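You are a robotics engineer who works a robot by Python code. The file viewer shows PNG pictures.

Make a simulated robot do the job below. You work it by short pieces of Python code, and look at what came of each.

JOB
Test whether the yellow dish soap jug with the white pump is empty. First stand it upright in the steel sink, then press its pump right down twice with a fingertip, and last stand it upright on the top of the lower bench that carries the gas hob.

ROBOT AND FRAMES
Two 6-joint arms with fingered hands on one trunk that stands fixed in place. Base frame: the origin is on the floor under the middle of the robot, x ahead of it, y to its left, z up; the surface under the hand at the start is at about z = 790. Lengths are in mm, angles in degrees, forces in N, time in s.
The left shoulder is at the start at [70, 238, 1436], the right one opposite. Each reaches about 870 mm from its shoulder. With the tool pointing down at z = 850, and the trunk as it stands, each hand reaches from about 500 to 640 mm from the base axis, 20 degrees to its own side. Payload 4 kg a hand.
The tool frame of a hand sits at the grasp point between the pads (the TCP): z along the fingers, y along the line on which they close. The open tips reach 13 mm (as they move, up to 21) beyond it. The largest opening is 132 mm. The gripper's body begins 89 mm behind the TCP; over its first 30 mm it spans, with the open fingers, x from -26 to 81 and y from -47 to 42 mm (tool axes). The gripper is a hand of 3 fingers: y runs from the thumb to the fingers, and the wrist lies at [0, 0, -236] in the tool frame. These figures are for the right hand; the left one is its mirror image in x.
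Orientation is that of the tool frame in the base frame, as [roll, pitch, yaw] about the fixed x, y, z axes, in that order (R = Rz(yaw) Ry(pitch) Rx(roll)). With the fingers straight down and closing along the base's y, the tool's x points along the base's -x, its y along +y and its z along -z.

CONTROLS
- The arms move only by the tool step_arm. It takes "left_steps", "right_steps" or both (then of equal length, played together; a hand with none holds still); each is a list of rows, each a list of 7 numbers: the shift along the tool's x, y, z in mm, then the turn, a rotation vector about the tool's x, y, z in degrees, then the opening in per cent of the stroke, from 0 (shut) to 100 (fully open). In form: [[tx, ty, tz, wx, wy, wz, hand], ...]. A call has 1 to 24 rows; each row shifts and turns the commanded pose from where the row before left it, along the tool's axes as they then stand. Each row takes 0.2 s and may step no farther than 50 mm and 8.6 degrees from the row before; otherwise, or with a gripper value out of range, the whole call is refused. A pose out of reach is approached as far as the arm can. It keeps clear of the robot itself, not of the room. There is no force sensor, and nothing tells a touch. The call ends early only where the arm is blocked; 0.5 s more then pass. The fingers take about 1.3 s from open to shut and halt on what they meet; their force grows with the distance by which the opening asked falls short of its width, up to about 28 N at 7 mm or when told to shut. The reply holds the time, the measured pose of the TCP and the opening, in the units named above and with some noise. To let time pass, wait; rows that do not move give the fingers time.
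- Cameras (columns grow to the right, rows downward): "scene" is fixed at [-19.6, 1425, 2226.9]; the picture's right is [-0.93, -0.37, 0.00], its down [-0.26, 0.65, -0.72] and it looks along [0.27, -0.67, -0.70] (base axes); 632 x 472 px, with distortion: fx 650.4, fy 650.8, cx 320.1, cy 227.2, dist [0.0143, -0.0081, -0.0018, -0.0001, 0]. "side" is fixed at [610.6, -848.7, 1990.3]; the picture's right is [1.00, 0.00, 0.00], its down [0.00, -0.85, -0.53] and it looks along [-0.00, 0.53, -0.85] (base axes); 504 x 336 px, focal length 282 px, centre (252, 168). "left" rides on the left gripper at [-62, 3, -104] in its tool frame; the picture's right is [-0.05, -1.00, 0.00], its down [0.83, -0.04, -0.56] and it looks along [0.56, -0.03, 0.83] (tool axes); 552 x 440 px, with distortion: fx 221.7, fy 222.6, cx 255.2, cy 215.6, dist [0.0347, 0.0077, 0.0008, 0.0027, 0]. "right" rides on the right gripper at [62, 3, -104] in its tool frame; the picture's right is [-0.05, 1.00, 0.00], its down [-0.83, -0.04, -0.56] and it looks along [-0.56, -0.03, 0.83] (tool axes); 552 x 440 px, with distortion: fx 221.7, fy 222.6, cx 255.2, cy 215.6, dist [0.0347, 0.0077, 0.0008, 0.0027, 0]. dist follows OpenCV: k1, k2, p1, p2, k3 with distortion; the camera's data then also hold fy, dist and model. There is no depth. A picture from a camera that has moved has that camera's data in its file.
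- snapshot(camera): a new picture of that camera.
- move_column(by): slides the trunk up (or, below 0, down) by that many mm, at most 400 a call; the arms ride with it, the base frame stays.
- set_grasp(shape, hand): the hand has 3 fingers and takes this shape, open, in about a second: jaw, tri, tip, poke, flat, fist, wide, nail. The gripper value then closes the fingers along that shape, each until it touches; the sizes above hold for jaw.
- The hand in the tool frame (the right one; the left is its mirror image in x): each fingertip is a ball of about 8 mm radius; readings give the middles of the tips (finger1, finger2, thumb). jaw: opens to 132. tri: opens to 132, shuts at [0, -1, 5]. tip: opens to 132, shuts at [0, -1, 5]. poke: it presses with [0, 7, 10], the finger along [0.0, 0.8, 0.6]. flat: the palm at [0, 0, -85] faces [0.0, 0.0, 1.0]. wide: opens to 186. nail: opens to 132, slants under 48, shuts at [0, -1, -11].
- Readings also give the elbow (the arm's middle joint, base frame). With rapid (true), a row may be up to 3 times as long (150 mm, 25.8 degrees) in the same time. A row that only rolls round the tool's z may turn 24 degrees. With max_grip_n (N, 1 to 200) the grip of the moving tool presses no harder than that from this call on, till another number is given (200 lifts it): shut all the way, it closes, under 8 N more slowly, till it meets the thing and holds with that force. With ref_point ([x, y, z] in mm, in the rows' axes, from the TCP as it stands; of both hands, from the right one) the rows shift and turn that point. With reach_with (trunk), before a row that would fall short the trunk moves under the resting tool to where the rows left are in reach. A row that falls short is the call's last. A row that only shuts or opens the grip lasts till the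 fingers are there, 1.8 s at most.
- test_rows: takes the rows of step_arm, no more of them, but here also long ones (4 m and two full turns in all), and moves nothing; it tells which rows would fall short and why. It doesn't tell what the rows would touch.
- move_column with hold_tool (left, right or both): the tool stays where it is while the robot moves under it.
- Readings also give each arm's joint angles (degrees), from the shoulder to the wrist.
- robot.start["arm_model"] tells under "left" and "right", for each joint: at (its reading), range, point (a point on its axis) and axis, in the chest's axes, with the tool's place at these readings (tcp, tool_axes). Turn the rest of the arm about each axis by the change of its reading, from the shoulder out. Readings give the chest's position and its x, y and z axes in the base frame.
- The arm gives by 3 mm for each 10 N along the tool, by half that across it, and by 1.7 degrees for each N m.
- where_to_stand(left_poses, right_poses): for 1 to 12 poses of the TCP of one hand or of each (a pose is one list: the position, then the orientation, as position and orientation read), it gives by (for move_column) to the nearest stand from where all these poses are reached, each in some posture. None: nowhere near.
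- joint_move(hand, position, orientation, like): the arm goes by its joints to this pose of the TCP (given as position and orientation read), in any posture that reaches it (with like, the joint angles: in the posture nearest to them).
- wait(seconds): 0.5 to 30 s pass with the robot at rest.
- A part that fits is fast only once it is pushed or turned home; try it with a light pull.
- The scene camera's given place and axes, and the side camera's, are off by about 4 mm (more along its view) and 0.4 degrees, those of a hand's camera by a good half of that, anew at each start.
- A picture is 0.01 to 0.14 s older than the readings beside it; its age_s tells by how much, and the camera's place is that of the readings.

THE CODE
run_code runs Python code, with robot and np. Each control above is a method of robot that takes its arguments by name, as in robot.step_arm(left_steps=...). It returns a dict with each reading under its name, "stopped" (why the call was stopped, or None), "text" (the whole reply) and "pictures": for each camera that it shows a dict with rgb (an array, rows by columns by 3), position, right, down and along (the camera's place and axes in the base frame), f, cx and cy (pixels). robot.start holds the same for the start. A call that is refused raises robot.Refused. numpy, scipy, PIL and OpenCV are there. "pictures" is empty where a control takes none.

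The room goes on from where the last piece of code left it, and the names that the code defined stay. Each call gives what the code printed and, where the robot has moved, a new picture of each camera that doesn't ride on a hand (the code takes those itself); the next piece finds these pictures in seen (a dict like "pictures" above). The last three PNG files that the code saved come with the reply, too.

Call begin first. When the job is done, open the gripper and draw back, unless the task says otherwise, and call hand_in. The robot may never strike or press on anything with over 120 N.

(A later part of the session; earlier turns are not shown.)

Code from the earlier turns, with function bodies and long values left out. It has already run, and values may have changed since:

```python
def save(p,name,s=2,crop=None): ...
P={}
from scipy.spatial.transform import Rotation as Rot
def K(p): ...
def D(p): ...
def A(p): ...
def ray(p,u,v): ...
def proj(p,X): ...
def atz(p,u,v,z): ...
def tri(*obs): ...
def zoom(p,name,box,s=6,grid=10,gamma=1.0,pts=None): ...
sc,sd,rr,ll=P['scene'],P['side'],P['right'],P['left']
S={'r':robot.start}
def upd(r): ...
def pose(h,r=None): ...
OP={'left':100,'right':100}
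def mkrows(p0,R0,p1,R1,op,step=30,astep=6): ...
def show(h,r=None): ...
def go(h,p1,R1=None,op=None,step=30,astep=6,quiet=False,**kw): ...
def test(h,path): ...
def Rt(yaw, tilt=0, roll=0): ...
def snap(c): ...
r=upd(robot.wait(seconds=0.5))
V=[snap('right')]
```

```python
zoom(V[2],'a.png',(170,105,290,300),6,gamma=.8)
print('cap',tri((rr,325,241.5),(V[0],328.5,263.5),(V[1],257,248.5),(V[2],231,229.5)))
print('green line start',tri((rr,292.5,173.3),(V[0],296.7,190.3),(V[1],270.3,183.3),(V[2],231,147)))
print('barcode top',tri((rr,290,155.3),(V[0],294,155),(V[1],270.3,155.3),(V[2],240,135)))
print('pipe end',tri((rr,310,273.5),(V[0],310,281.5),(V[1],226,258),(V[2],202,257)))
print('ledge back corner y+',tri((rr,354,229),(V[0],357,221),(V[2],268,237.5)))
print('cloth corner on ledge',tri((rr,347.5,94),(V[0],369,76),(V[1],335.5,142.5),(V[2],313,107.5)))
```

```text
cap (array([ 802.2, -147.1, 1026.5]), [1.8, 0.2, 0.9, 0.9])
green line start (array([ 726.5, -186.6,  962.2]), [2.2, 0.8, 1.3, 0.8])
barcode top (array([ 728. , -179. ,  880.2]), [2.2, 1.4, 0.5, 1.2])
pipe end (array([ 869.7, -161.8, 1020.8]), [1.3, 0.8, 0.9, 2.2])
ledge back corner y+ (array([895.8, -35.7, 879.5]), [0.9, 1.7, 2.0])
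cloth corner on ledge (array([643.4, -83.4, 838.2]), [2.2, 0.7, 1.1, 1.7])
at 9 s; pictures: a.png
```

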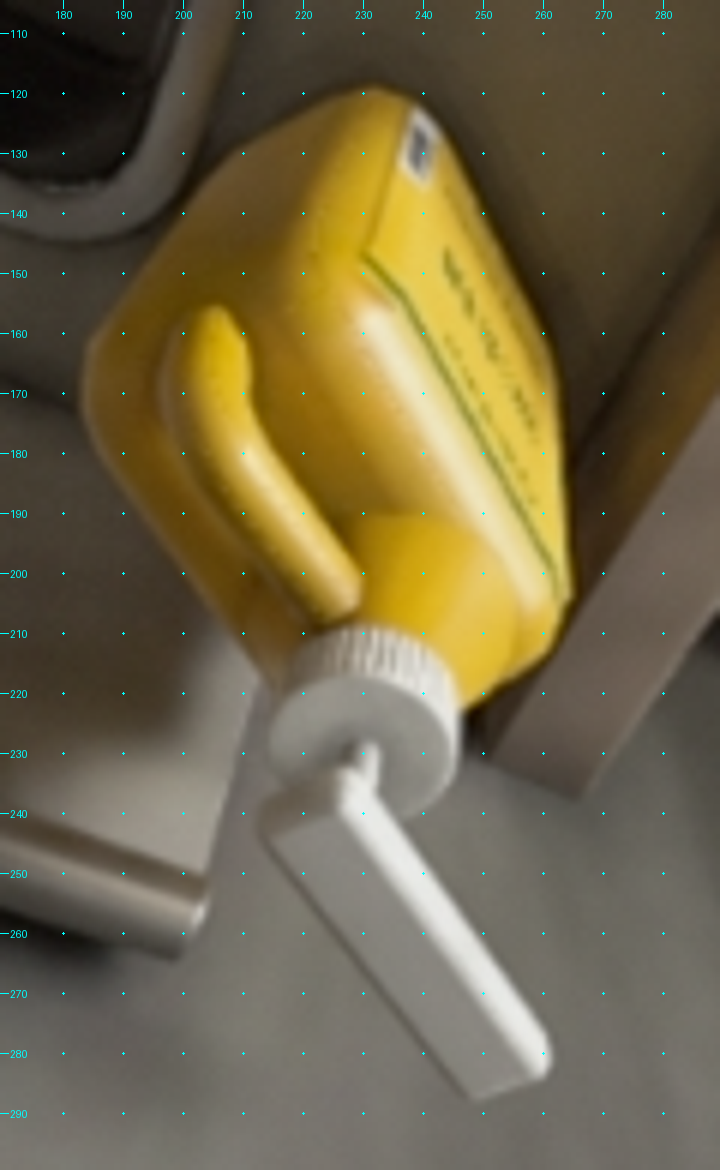

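```python
print('head top back corner A',tri((rr,317.5,258.5),(V[0],320.5,291),(V[1],249.5,266),(V[2],213.3,242.5)))
print('head top back corner B',tri((rr,329,254.5),(V[0],332,288),(V[1],261,265.5),(V[2],227,238.5)))
print('head top tip corner A',tri((rr,366.5,286.3),(V[0],365,305),(V[1],260.5,289.5),(V[2],248.5,287.8)))
print('head top tip corner B',tri((rr,376,280.5),(V[1],269,288.5),(V[2],259.5,284)))
print('handle bend',tri((rr,287,212),(V[0],290,231),(V[1],250,210),(V[2],207,182)))
print('green end',tri((rr,342.5,205.5),(V[0],349,217),(V[2],264,205)))
from scipy.optimize import least_squares
from scipy.spatial import ConvexHull
def rbox(c,yaw,a,b,z0,z1,r,n=8):
    pts=[]
    for sx in(-1,1):
        for sy in(-1,1):
            for sz,zz in((-1,z0+r*.5),(1,z1-r)):
                for th in np.linspace(0,np.pi/2,n):
                    for ph in np.linspace(0,np.pi/2,5):
                        rz=r if sz>0 else r*.5
                        pts.append([sx*(a-r+(r-rz+rz*np.cos(ph))*np.cos(th)),sy*(b-r+(r-rz+rz*np.cos(ph))*np.sin(th)),zz+sz*rz*np.sin(ph)])
    return np.array(pts)@Rot.from_euler('z',yaw,degrees=True).as_matrix().T+np.array([c[0],c[1],0])
sil=[(rr,[(280,142.3),(272,148),(264,159),(259,170),(260,190),(262,208),(267,217),(280,224),(296,231.5),(296,150),(308,157.5),(318,166),(330,185),(342,204),(343,212)]),
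(V[0],[(283,128.7),(272,137),(263,148),(258.3,160),(259.5,190),(261,215),(265,225),(275,230),(300,135.5),(312,144),(325,154),(335,177),(347,208),(349,219)]),
(V[1],[(245,129),(256,127),(265,129.5),(233,134),(228.5,145),(225.5,168),(222.5,190),(228,208),(236,224),(272,145),(276,175),(279.5,205),(279,222)]),
(V[2],[(231,118.8),(218,124),(205,133.5),(193,150),(183,168),(190,187),(203,204),(245,129),(255,147),(261,163),(263.5,185),(264.5,203),(260,214)])]
def res(x):
    X=rbox(x[:2],*x[2:]);out=[]
    for p,pts in sil:
        q=proj(p,X);h=ConvexHull(q).equations
        out+=list((np.array(pts)@h[:,:2].T+h[:,2]).max(1))
    return np.array(out)
f=least_squares(res,[785,-170,55,65,38,790,985,15],diff_step=1e-4,loss='soft_l1')
print(f.x.round(1),np.abs(f.fun).mean(),np.abs(f.fun).max())
```

```text
head top back corner A (array([ 797.5, -166.6, 1065.5]), [3.2, 0.4, 1.8, 1.6])
head top back corner B (array([ 786.4, -155.1, 1066.7]), [1.1, 0.6, 0.3, 0.3])
head top tip corner A (array([ 848.8,  -98. , 1065.7]), [1.9, 1.3, 1.2, 1.2])
head top tip corner B (array([ 836.7,  -88.4, 1065.8]), [1.4, 0.8, 0.7])
handle bend (array([ 767.1, -196.6,  997.6]), [0.5, 1.3, 2.4, 2.6])
green end (array([ 784.2, -105.9,  961.9]), [1.5, 0.4, 1.1])
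[ 785.9 -168.7   52.9   62.9   43.7  799.   980.7   25.7] 0.5226989185464604 1.872334637682762
at 9 s; pictures: none, as the robot has not moved
```

```python
def P6(p,R): return [*map(float,p),*map(float,Rot.from_matrix(R).as_euler('xyz',degrees=True))]
def wts(h,lst):
    try:
        r=robot.where_to_stand(**{h+'_poses':[P6(p,R) for p,R in lst]}); return r['text'].split('\n')[0][:160]
    except robot.Refused as e: return 'REF '+str(e)
for t in (30,45,60):
  for roll in (0,180):
    print(t,roll,'pick',wts('right',[((786,-169,940),Rt(53,t,roll))]))
    print('   sink',wts('right',[((600,-480,820),Rt(30,t,roll))]))
    for hd in (53,75,90):
        print('   bench',hd,wts('right',[((560,70,883),Rt(hd,t,roll))]))
```

```text
30 0 pick by: None
   sink by: -400.0
   bench 53 by: None
   bench 75 by: None
   bench 90 by: None
30 180 pick by: None
   sink by: -400.0
   bench 53 by: None
   bench 75 by: None
   bench 90 by: None
45 0 pick by: None
   sink by: -400.0
   bench 53 by: None
   bench 75 by: None
   bench 90 by: None
45 180 pick by: None
   sink by: -400.0
   bench 53 by: None
   bench 75 by: None
   bench 90 by: None
60 0 pick by: -300.0
   sink by: -400.0
   bench 53 by: -800.0
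   bench 75 by: -600.0
   bench 90 by: -400.0
60 180 pick by: -300.0
   sink by: -400.0
   bench 53 by: -800.0
   bench 75 by: -600.0
   bench 90 by: -400.0
at 9 s; pictures: scene, side
```

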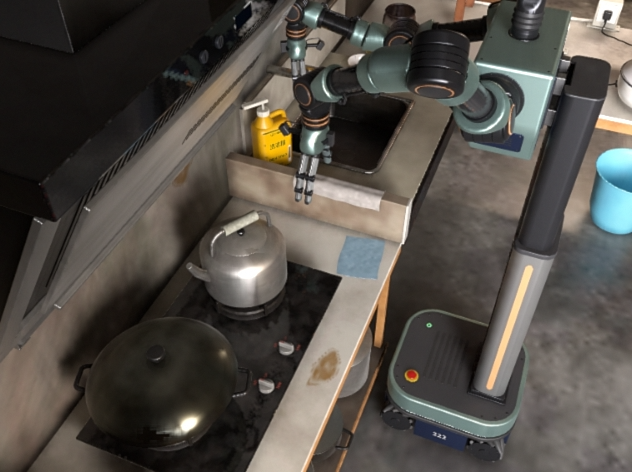

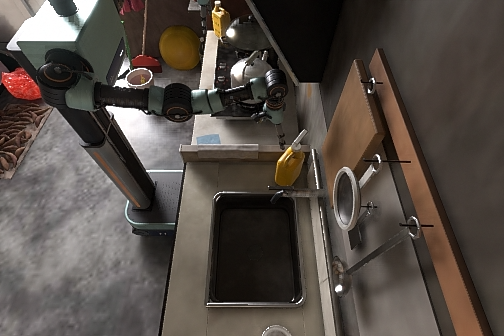

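```python
AM=robot.start['arm_model']
def fk(h,q,cz=1436.):
    m=AM[h];T=np.eye(4);pts=[]
    for i in range(7):
        ax=np.array(m['axis'][i]);pt=np.array(m['point'][i])
        pts.append((T@np.r_[pt,1])[:3])
        if np.linalg.norm(ax)<.5: continue
        R=Rot.from_rotvec(ax/np.linalg.norm(ax)*np.radians(q[i]-m['at'][i])).as_matrix()
        M=np.eye(4);M[:3,:3]=R;M[:3,3]=pt-R@pt;T=T@M
    o=np.array([4.5,0.5,cz])
    return (T@np.r_[m['tcp'],1])[:3]+o,T[:3,:3]@np.array(m['tool_axes']).T,np.array(pts)+o
def ik(h,p,R,q0,cz):
    idx=[0,1,3,4,5,6]
    def full(x): q=np.zeros(7);q[idx]=x;return q
    def f(x):
        a,b,_=fk(h,full(x),cz);return np.r_[a-np.array(p),200*Rot.from_matrix(b.T@R).as_rotvec()]
    s=least_squares(f,np.array(q0,float)[idx]);q=full(s.x)
    return q.round(0),round(float(np.linalg.norm(s.fun)),1),fk(h,q,cz)[2][[3,5]].round(0).tolist()
print(fk('right',S['r']['right_joint angles'])[0],S['r']['right_position'])
q0=[45,0,0,70,0,-90,-110]
for cz in (1336,1236,1136):
    print(cz,'pick',ik('right',(780,-177,940),Rt(46,45),q0,cz))
    print(cz,'sink',ik('right',(620,-420,815),Rt(46,45),q0,cz))
    print(cz,'bench',ik('right',(620,65,883),Rt(80,50),q0,cz))
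zoom(V[1],'a.png',(50,40,200,240),5,gamma=.6)
zoom(P['side'],'b.png',(255,170,335,215),12,grid=5,gamma=.6)
zoom(seen['scene'],'c.png',(255,45,345,100),12,grid=5,gamma=.7)
```

```text
[ 687.43128889 -171.82653841 1153.09958474] [689.7, -170.2, 1147.7]
1336 pick (array([  63.,    5.,    0.,   11.,   47.,  -52., -163.]), 0.2, [[369.0, -268.0, 1221.0], [664.0, -297.0, 1107.0]])
1336 sink (array([  39.,   29.,    0.,   21.,   74.,  -63., -188.]), 0.0, [[270.0, -393.0, 1137.0], [504.0, -540.0, 982.0]])
1336 bench (array([  37.,  -13.,    0.,   44.,   40.,  -70., -174.]), 0.0, [[285.0, -168.0, 1107.0], [589.0, -113.0, 1035.0]])
1236 pick (array([  55.,    6.,    0.,   45.,   38.,  -72., -143.]), 0.0, [[349.0, -272.0, 1079.0], [664.0, -297.0, 1107.0]])
1236 sink (array([  26.,   36.,    0.,   57.,   74.,  -71., -162.]), 0.0, [[210.0, -426.0, 1016.0], [504.0, -540.0, 982.0]])
1236 bench (array([  36.,  -15.,    0.,   64.,   35.,  -85., -161.]), 0.0, [[276.0, -155.0, 1003.0], [589.0, -113.0, 1035.0]])
1136 pick (array([  61.,    6.,    0.,   52.,   37.,  -82., -135.]), 0.0, [[364.0, -273.0, 1009.0], [664.0, -297.0, 1107.0]])
1136 sink (array([  26.,   42.,    0.,   72.,   76.,  -78., -148.]), 0.0, [[202.0, -454.0, 938.0], [504.0, -540.0, 982.0]])
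1136 bench (array([  41.,  -17.,    0.,   74.,   34.,  -96., -151.]), 0.0, [[294.0, -146.0, 924.0], [589.0, -113.0, 1035.0]])
at 9 s; pictures: a.png, b.png, c.png
```

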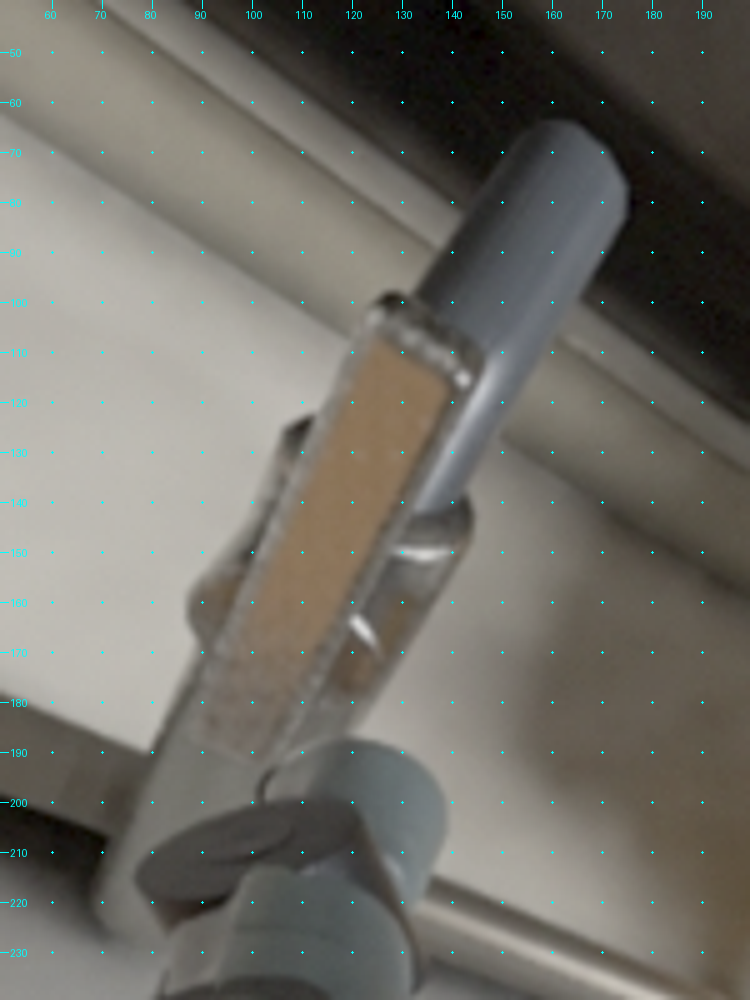

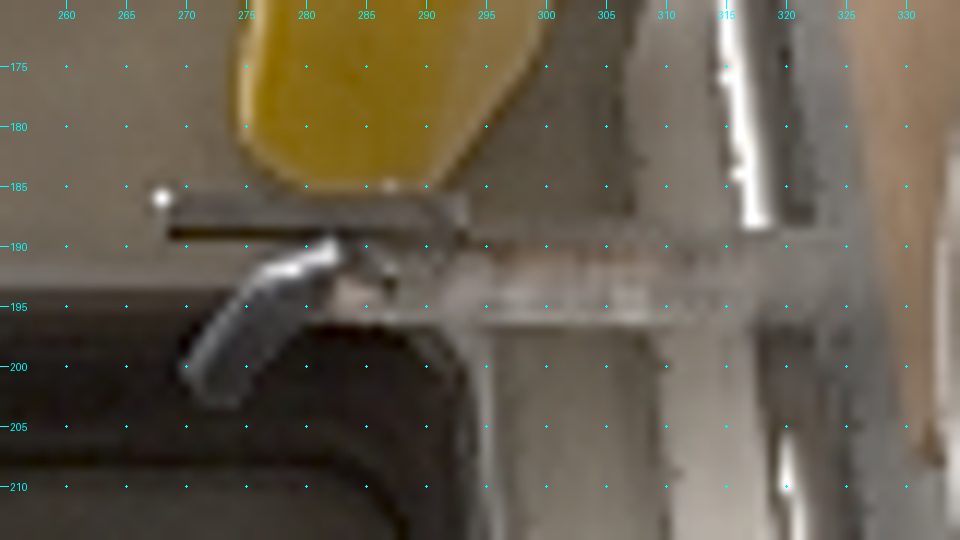

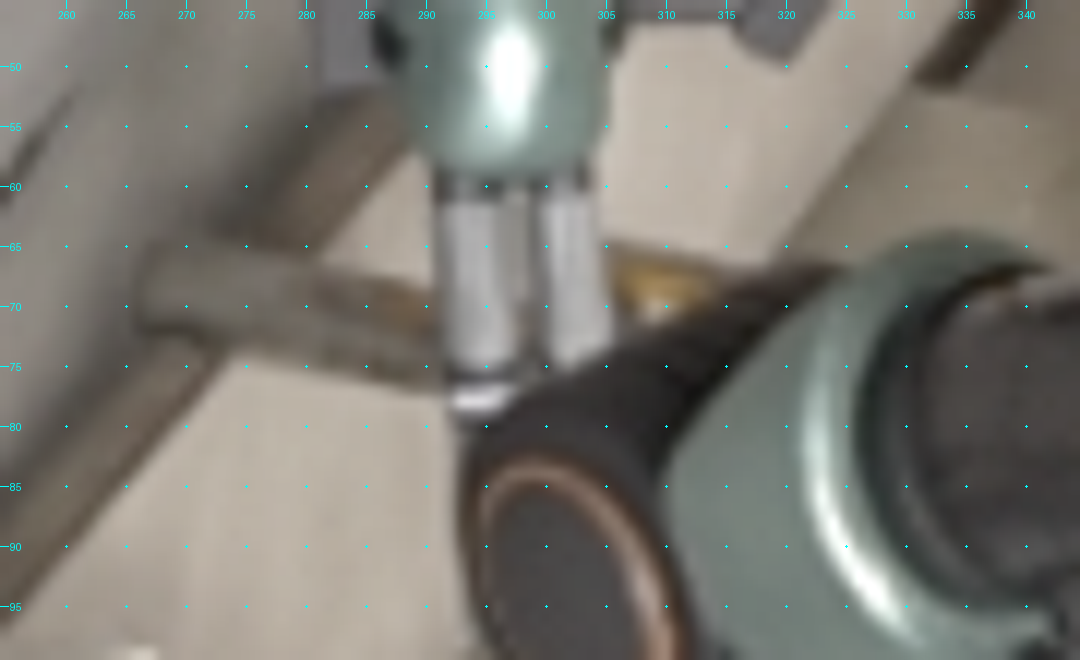

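```python
print('lever tip',tri((V[1],135,107),(sd,268,187.3),(rr,112,184)))
print('lever back',tri((V[1],96,189),(sd,293,187.3)))
print('hob corner',tri((V[1],538,130),(ll,311,115),(sc,342,277)))
print('cloth',tri((V[2],486,38),(ll,336,92.5),(V[1],476,108)))
import re
def t1(h,p,R,drop):
    p0,R0=pose(h);rows=[]
    for p1,R1 in [((600,-280,1150),Rt(30,30)),(np.array(p)+[0,0,drop],R)]:
        p1=np.array(p1,float)
        rows.append([*map(float,R0.T@(p1-p0)),*map(float,np.degrees(Rot.from_matrix(R0.T@R1).as_rotvec())),100.]);p0,R0=p1,R1
    return robot.test_rows(**{h+'_steps':rows})['text'].split('\n')[0][:200]
for drop in (200,300):
  for p,hd,t in [((620,65,883),80,50),((640,65,883),75,45),((620,65,883),75,55),((660,60,883),70,55),((560,65,883),80,55)]:
    print(drop,p,hd,t,ik('right',p,Rt(hd,t),q0,1436-drop)[0],t1('right',p,Rt(hd,t),drop))
```

```text
lever tip (array([ 671.2, -367.3, 1082.4]), [2.7, 4.0, 4.7])
lever back (array([ 757.5, -368.7, 1084.7]), [0.5, 0.5])
hob corner (array([385.6, 227.9, 794.9]), [3.9, 4.5, 7.7])
cloth (array([423.2, 157.8, 720.1]), [0.3, 0.2, 0.3])
200 (620, 65, 883) 80 50 [  36.  -15.    0.   64.   35.  -85. -161.] right hand would fall short: row 2 (row 2: the arm would meet the robot's body; short by 8.0 mm and 1.0 degrees; the last pose is in reach with the trunk moved by 50.0 mm; with reach_with the robot lo
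200 (640, 65, 883) 75 45 [  39.  -17.    0.   62.   28.  -83. -156.] right hand would fall short: row 2 (row 2: the arm would meet the robot's body; short by 38.0 mm and 5.0 degrees; the last pose is in reach with the trunk moved by -200.0 mm; with reach_with the robot
200 (620, 65, 883) 75 55 [  31.  -15.    0.   69.   39.  -80. -159.] right hand would fall short: row 2 (row 2: the arm would meet the robot's body; short by 32.0 mm and 5.0 degrees; the last pose is in reach with the trunk moved by -250.0 mm; with reach_with the robot
200 (660, 60, 883) 70 55 [  36.  -13.    0.   61.   39.  -74. -157.] every row is in reach
200 (560, 65, 883) 80 55 [  22.  -17.    0.   82.   37.  -89. -161.] right hand would fall short: row 2 (row 2: the arm would meet the robot's body; short by 75.0 mm and 12.0 degrees; the last pose is in reach with the trunk moved by -500.0 mm; with reach_with the robo
300 (620, 65, 883) 80 50 [  41.  -17.    0.   74.   34.  -96. -151.] right hand would fall short: row 2 (row 2: the arm would meet the robot's body; short by 14.0 mm and 2.0 degrees; the last pose is in reach with the trunk moved by -50.0 mm; with reach_with the robot 
300 (640, 65, 883) 75 45 [  44.  -18.    0.   71.   27.  -94. -147.] right hand would fall short: row 2 (row 2: the arm would meet the robot's body; short by 31.0 mm and 4.0 degrees; the last pose is in reach with the trunk moved by -100.0 mm; with reach_with the robot
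300 (620, 65, 883) 75 55 [  36.  -17.    0.   80.   36.  -91. -149.] right hand would fall short: row 2 (row 2: the arm would meet the robot's body; short by 31.0 mm and 5.0 degrees; the last pose is in reach with the trunk moved by -150.0 mm; with reach_with the robot
300 (660, 60, 883) 70 55 [  40.  -15.    0.   72.   36.  -85. -147.] every row is in reach
300 (560, 65, 883) 80 55 [  28.  -19.    0.   92.   35. -100. -150.] right hand would fall short: row 2 (row 2: the arm would meet the robot's body; short by 68.0 mm and 11.0 degrees; the last pose is in reach with the trunk moved by -400.0 mm; with reach_with the robo
at 9 s; pictures: scene, side
```

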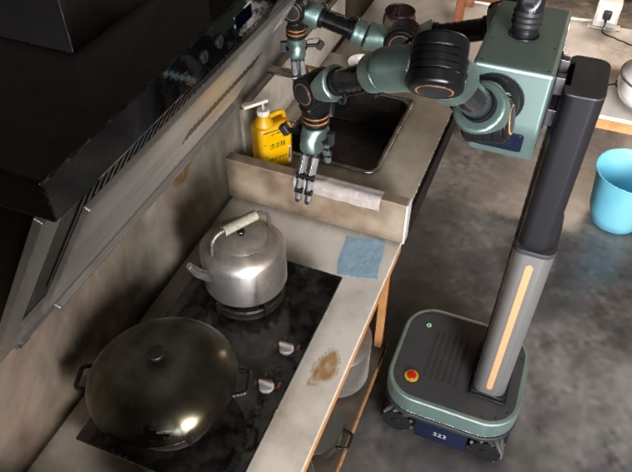

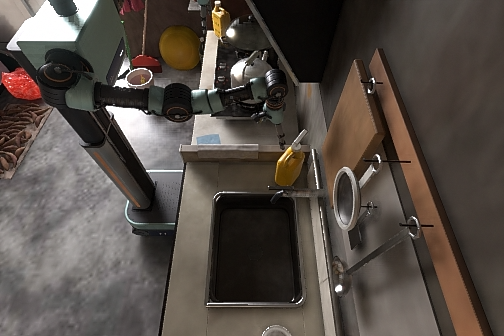

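```python
go('right',(600,-240,1150),Rt(30,20),quiet=True)
go('right',(600,-240,1150),Rt(30,20,90),astep=8,quiet=True)
go('right',(600,-240,1150),Rt(30,20,179),astep=8)
r=upd(robot.move_column(by=-170,hold_tool='right')); show('right');show('left')
```

```text
right [599.8, -240.4, 1151.1] [179.9, -20.0, 30.8] open 131.7 q [33.7, 8.0, 0.0, 97.9, 19.3, -113.3, 66.3] elbow [270.4, -280.1, 1186.5] chest z 1435.4 stopped None
right [598.7, -239.1, 1152.5] [179.7, -20.0, 31.1] open 131.7 q [35.1, 8.1, 0.0, 98.4, 19.6, -115.2, 66.7] elbow [280.6, -283.1, 1180.9] chest z 1422.2 stopped None
left [410.1, 363.0, 1250.4] [-179.8, -0.1, -180.0] open 131.7 q [-12.2, 137.8, 0.0, 120.9, -52.0, 56.3, -65.6] elbow [149.9, 453.5, 1648.7] chest z 1422.2 stopped None
at 17 s; pictures: scene, side
```

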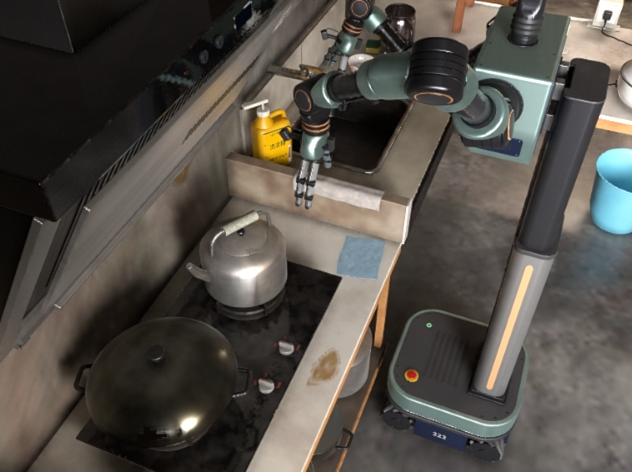

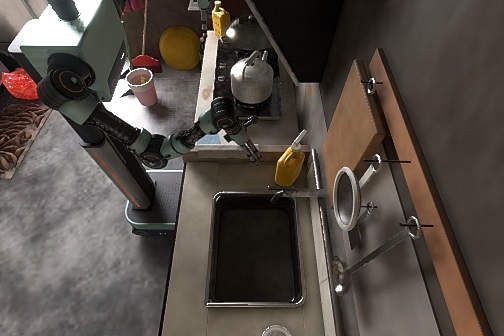

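```python
RG=Rt(47,45,180)
go('right',(720,-225,1150),RG)
r=upd(robot.move_column(by=-170,hold_tool='right')); show('right');show('left')
V.append(snap('right')); save(V[-1],'a.png')
```

```text
right [722.3, -226.8, 1150.5] [-179.9, -45.0, 46.9] open 131.7 q [43.6, 14.1, 0.0, 69.9, 45.3, -83.7, 43.4] elbow [306.2, -317.2, 1217.9] chest z 1422.2 stopped None
right [722.4, -225.2, 1149.9] [-179.8, -44.9, 46.8] open 131.7 q [60.7, 14.3, 0.0, 72.0, 44.4, -99.8, 53.7] elbow [357.5, -314.6, 1125.6] chest z 1250.3 stopped None
left [410.2, 362.4, 1081.2] [-179.9, -0.1, -180.0] open 131.7 q [-11.9, 137.9, 0.0, 120.8, -51.7, 56.6, -65.8] elbow [151.1, 454.1, 1477.7] chest z 1250.3 stopped None
at 22 s; pictures: scene, side, a.png
```

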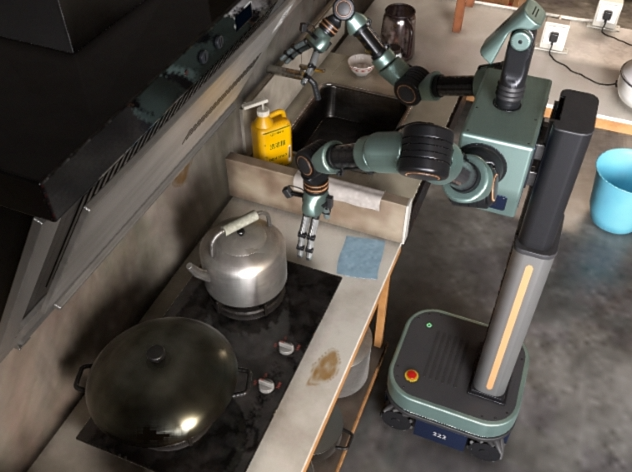

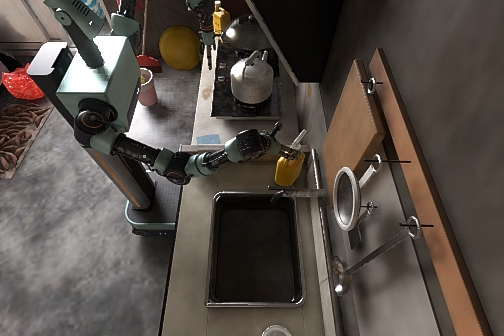

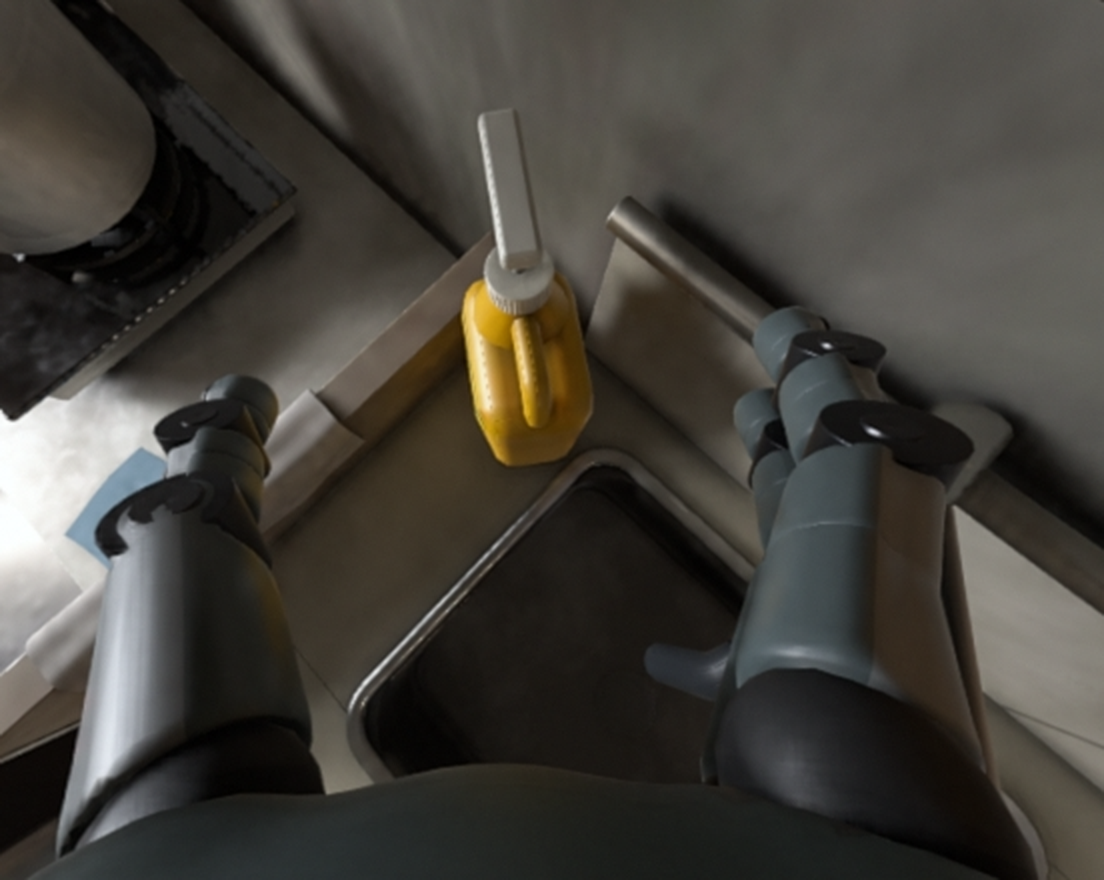

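```python
p=V[3]
print('backsplash base',[atz(p,u,v,790).round() for u,v in [(293,172),(340,213),(372,241)]],[atz(rr,u,v,790).round() for u,v in [(100,212),(200,209),(250,207)]])
print('pipe end',tri((rr,310,273.5),(V[1],226,258),(p,309,104)))
print('cap',tri((rr,325,241.5),(V[0],328.5,263.5),(V[1],257,248.5),(V[2],231,229.5),(p,259.5,137)))
print('tap tip',tri((sd,272.5,202),(rr,163,158),(p,325,330),(V[1],166,72)))
print('ledge corner',tri((rr,354,229),(V[2],268,237.5),(p,245,116)))
print('cloth on ledge y+',tri((rr,397,93),(V[0],431,85),(V[2],348,130),(p,154.5,194)))
print('hob back corner',tri((p,148,95),(rr,484,154),(V[0],515,137)))
X=rbox(f.x[:2],*f.x[2:]);q=proj(p,X);hv=ConvexHull(q).vertices
zoom(p,'a.png',(200,40,330,250),5,pts=np.vstack([X[hv],[[802,-147,1026.5],[792,-161,1066],[843,-93,1066]]]),gamma=.8)
```

```text
backsplash base [array([ 889., -160.,  790.]), array([ 890., -296.,  790.]), array([ 890., -381.,  790.])] [array([ 877., -637.,  790.]), array([ 882., -387.,  790.]), array([ 882., -261.,  790.])]
pipe end (array([ 880.3, -155.4, 1013.4]), [3.0, 1.5, 2.5])
cap (array([ 802.1, -146.8, 1026.7]), [1.7, 0.6, 0.9, 1.1, 1.4])
tap tip (array([ 694.5, -367.7,  957.1]), [3.3, 0.8, 3.6, 3.5])
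ledge corner (array([847. , -65.9, 944.1]), [3.2, 4.2, 1.2])
cloth on ledge y+ (array([644.5, -24.2, 878.3]), [2.7, 1.3, 2.7, 3.1])
hob back corner (array([787.1, 243.7, 780.2]), [1.8, 3.1, 1.8])
at 22 s; pictures: a.png
```

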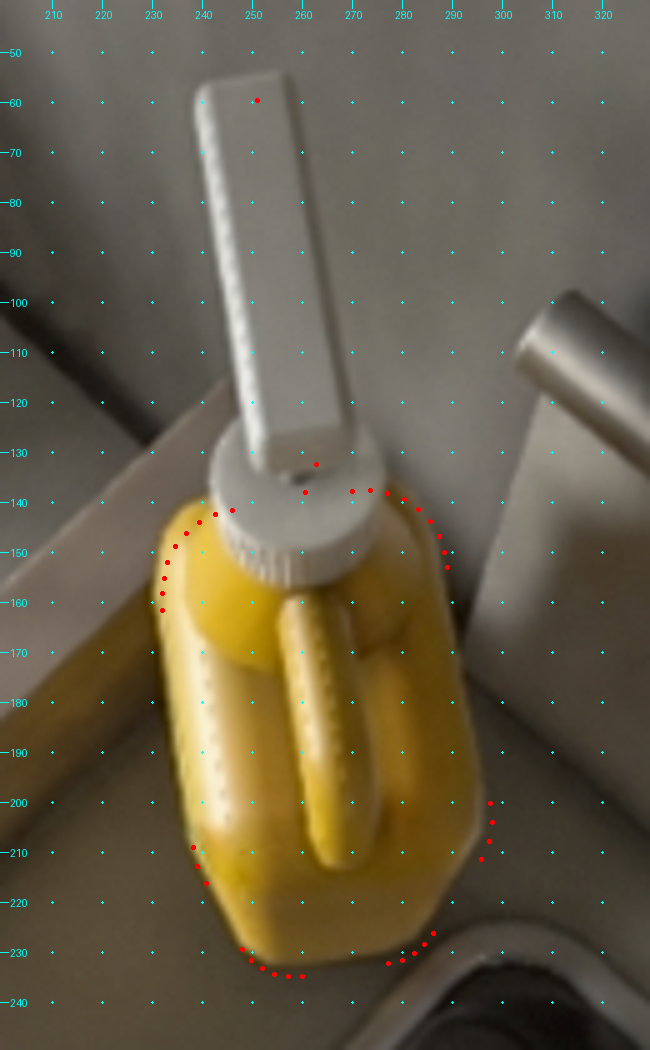

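```python
go('right',(755,-200,1060),RG,op=92,step=20,quiet=True)
go('right',(768,-188,990),RG,step=15)
V.append(snap('right')); save(V[-1],'a.png')
zoom(snap('side'),'b.png',(200,120,330,220),7,gamma=.7)
zoom(snap('scene'),'c.png',(225,30,385,180),6,gamma=.8)
```

```text
right [769.1, -188.0, 987.9] [179.8, -45.3, 47.1] open 121.1 q [53.7, 8.0, 0.0, 54.2, 39.7, -78.3, 40.1] elbow [341.5, -283.3, 1086.3] chest z 1250.3 stopped None
at 25 s; pictures: scene, side, a.png, b.png, c.png
```

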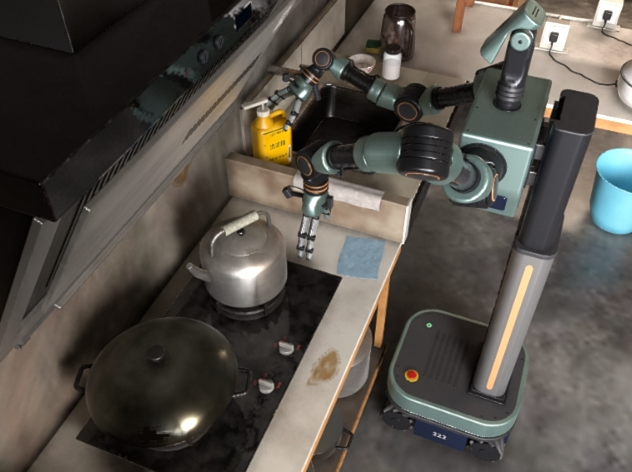

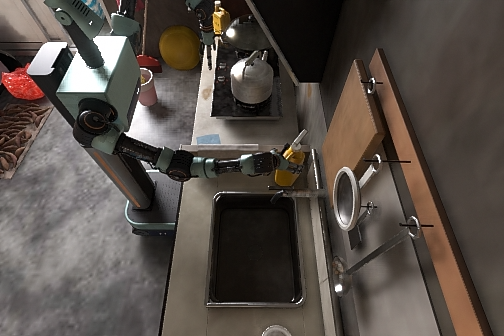

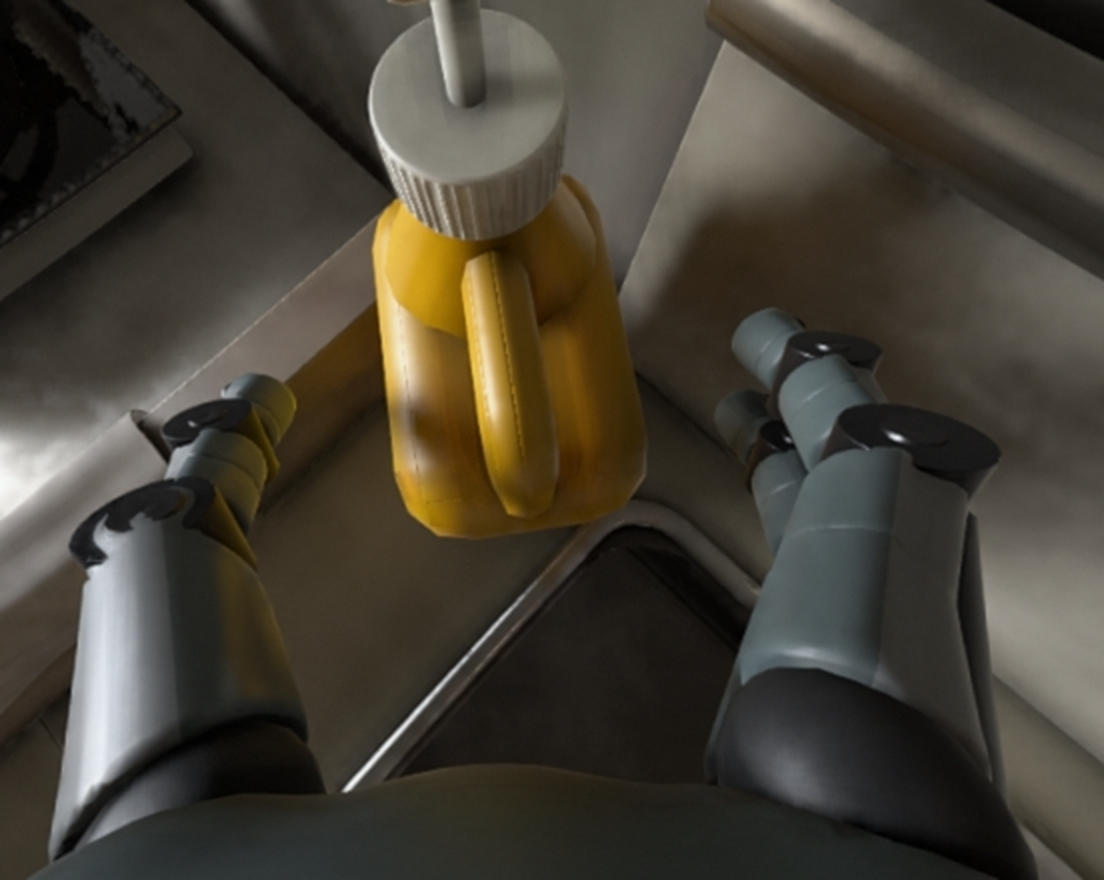

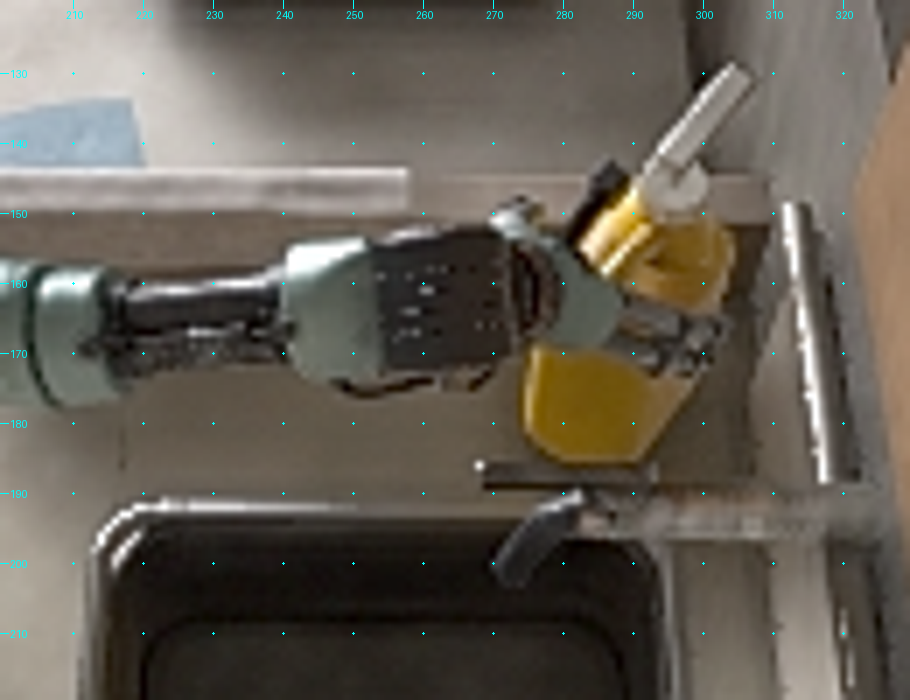

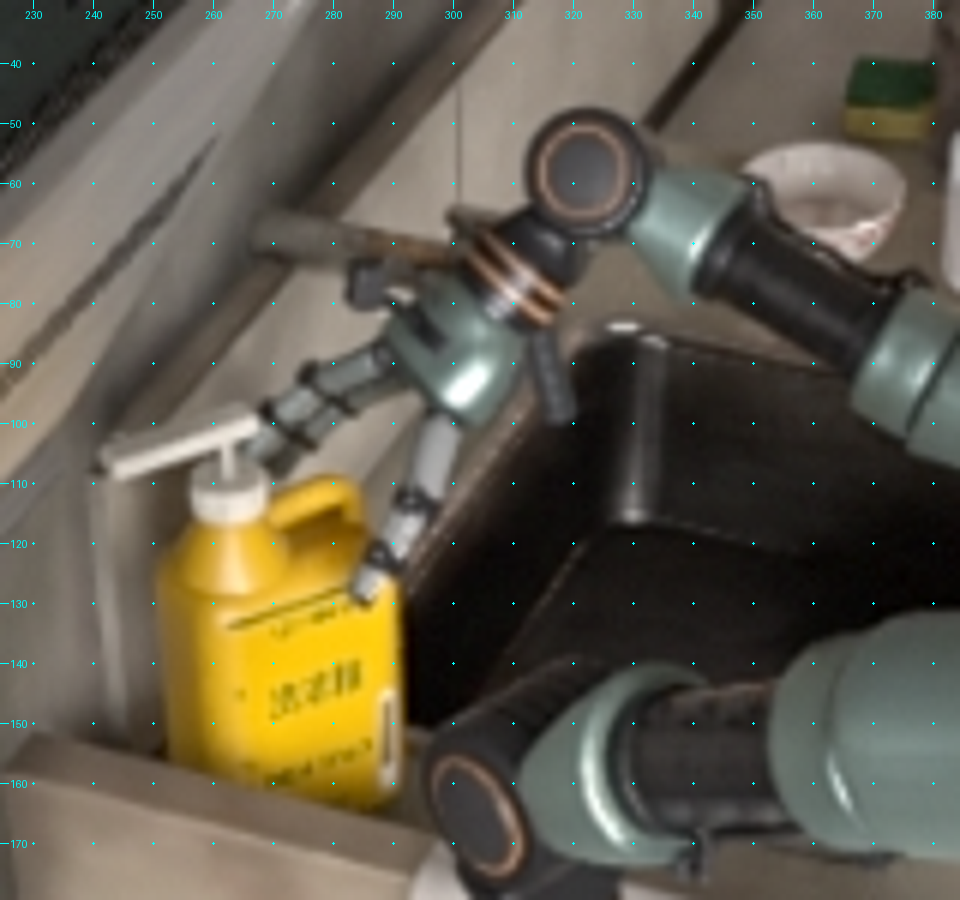

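```python
go('right',(781,-175,940),RG,step=10)
V.append(snap('right')); save(V[-1],'a.png')
zoom(snap('side'),'b.png',(200,120,330,220),7,gamma=.7)
zoom(snap('scene'),'c.png',(225,30,385,180),6,gamma=.8)
```

```text
right [781.1, -178.3, 941.5] [179.9, -44.9, 46.9] open 121.5 q [55.6, 6.1, 0.0, 42.6, 39.3, -70.3, 34.8] elbow [347.2, -271.3, 1095.2] chest z 1250.3 stopped None
at 27 s; pictures: scene, side, a.png, b.png, c.png
```

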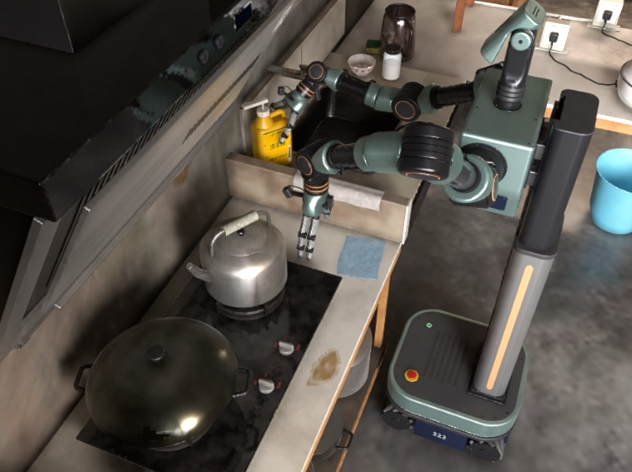

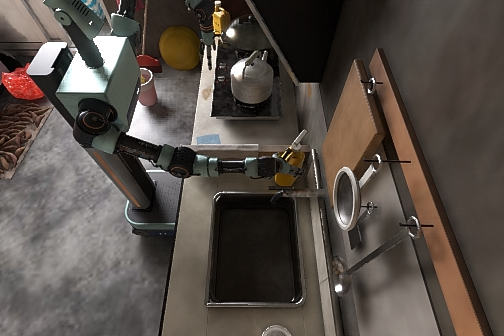

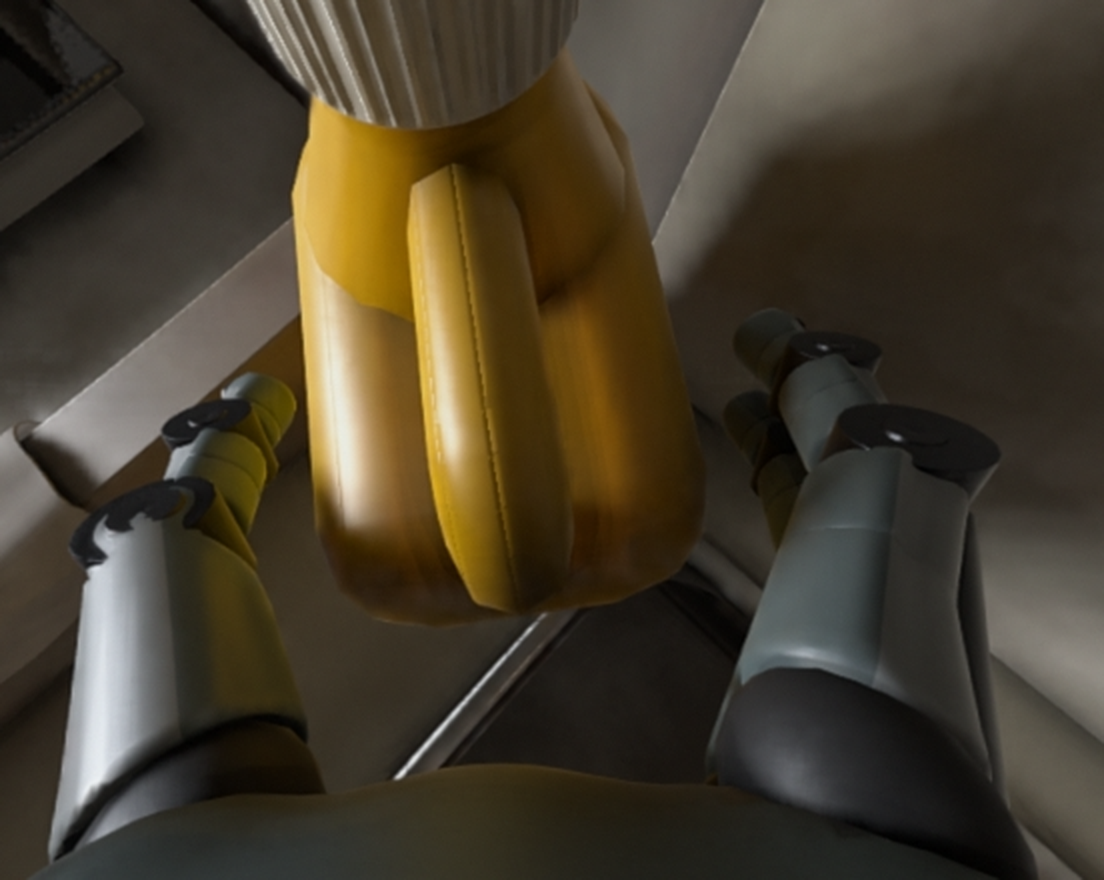

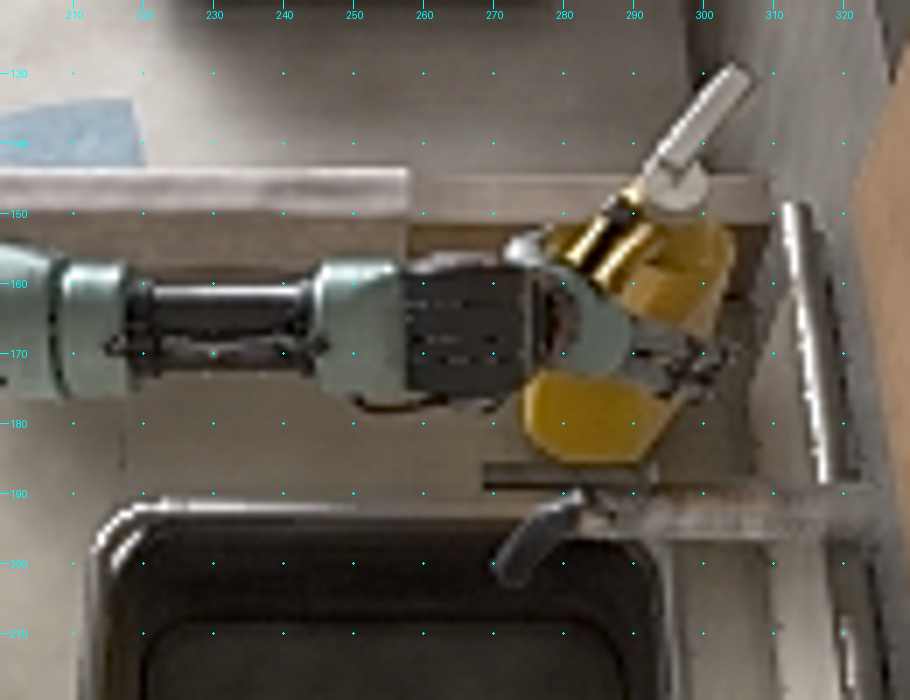

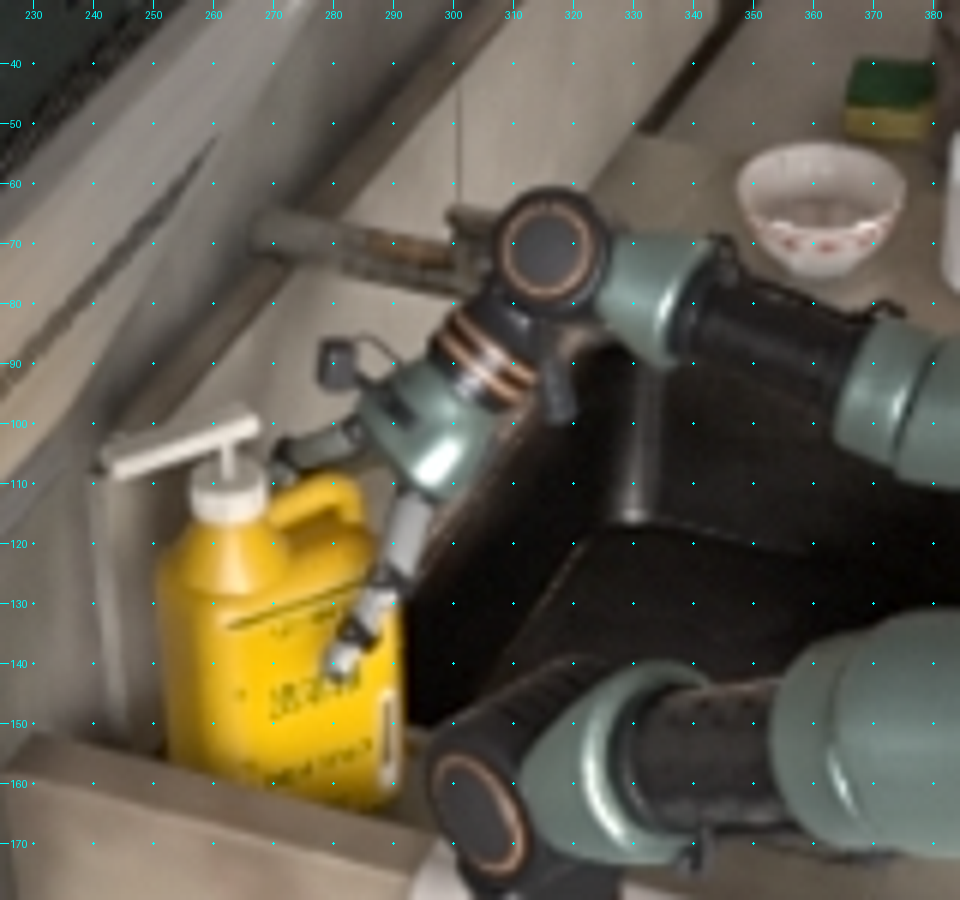

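```python
RG=Rt(49,45,180)
go('right',(780,-171,938),RG,step=10)
def grip(h,op,n=1,**kw):
    OP[h]=op
    r=upd(robot.step_arm(**{h+'_steps':[[0,0,0,0,0,0,op]]*n},**kw)); show(h); print(r[h+'_fingertips']); return r
grip('right',76)
grip('right',0,2)
V.append(snap('right')); save(V[-1],'a.png')
zoom(snap('scene'),'c.png',(225,30,385,180),6,gamma=.8)
```

```text
right [782.4, -172.2, 939.6] [179.7, -44.9, 48.8] open 120.2 q [56.7, 5.8, 0.0, 40.1, 40.0, -70.0, 32.4] elbow [352.9, -268.5, 1100.7] chest z 1250.8 stopped None
right [782.8, -171.7, 940.1] [179.8, -44.9, 48.8] open 116.0 q [56.7, 5.8, 0.0, 40.0, 40.0, -70.1, 32.4] elbow [352.9, -268.5, 1100.7] chest z 1250.8 stopped None
[[11.7, 60.2, 5.3], [-12.1, 70.5, 4.3], [0.3, -70.0, 3.7]]
right [782.7, -172.0, 940.3] [179.7, -44.9, 48.7] open 112.8 q [56.7, 5.8, 0.0, 40.0, 40.1, -70.1, 32.4] elbow [352.9, -268.5, 1100.7] chest z 1250.8 stopped None
[[12.3, 58.8, 5.6], [-11.8, 67.6, 4.4], [-0.1, -63.5, 5.8]]
at 29 s; pictures: scene, side, a.png, c.png
```

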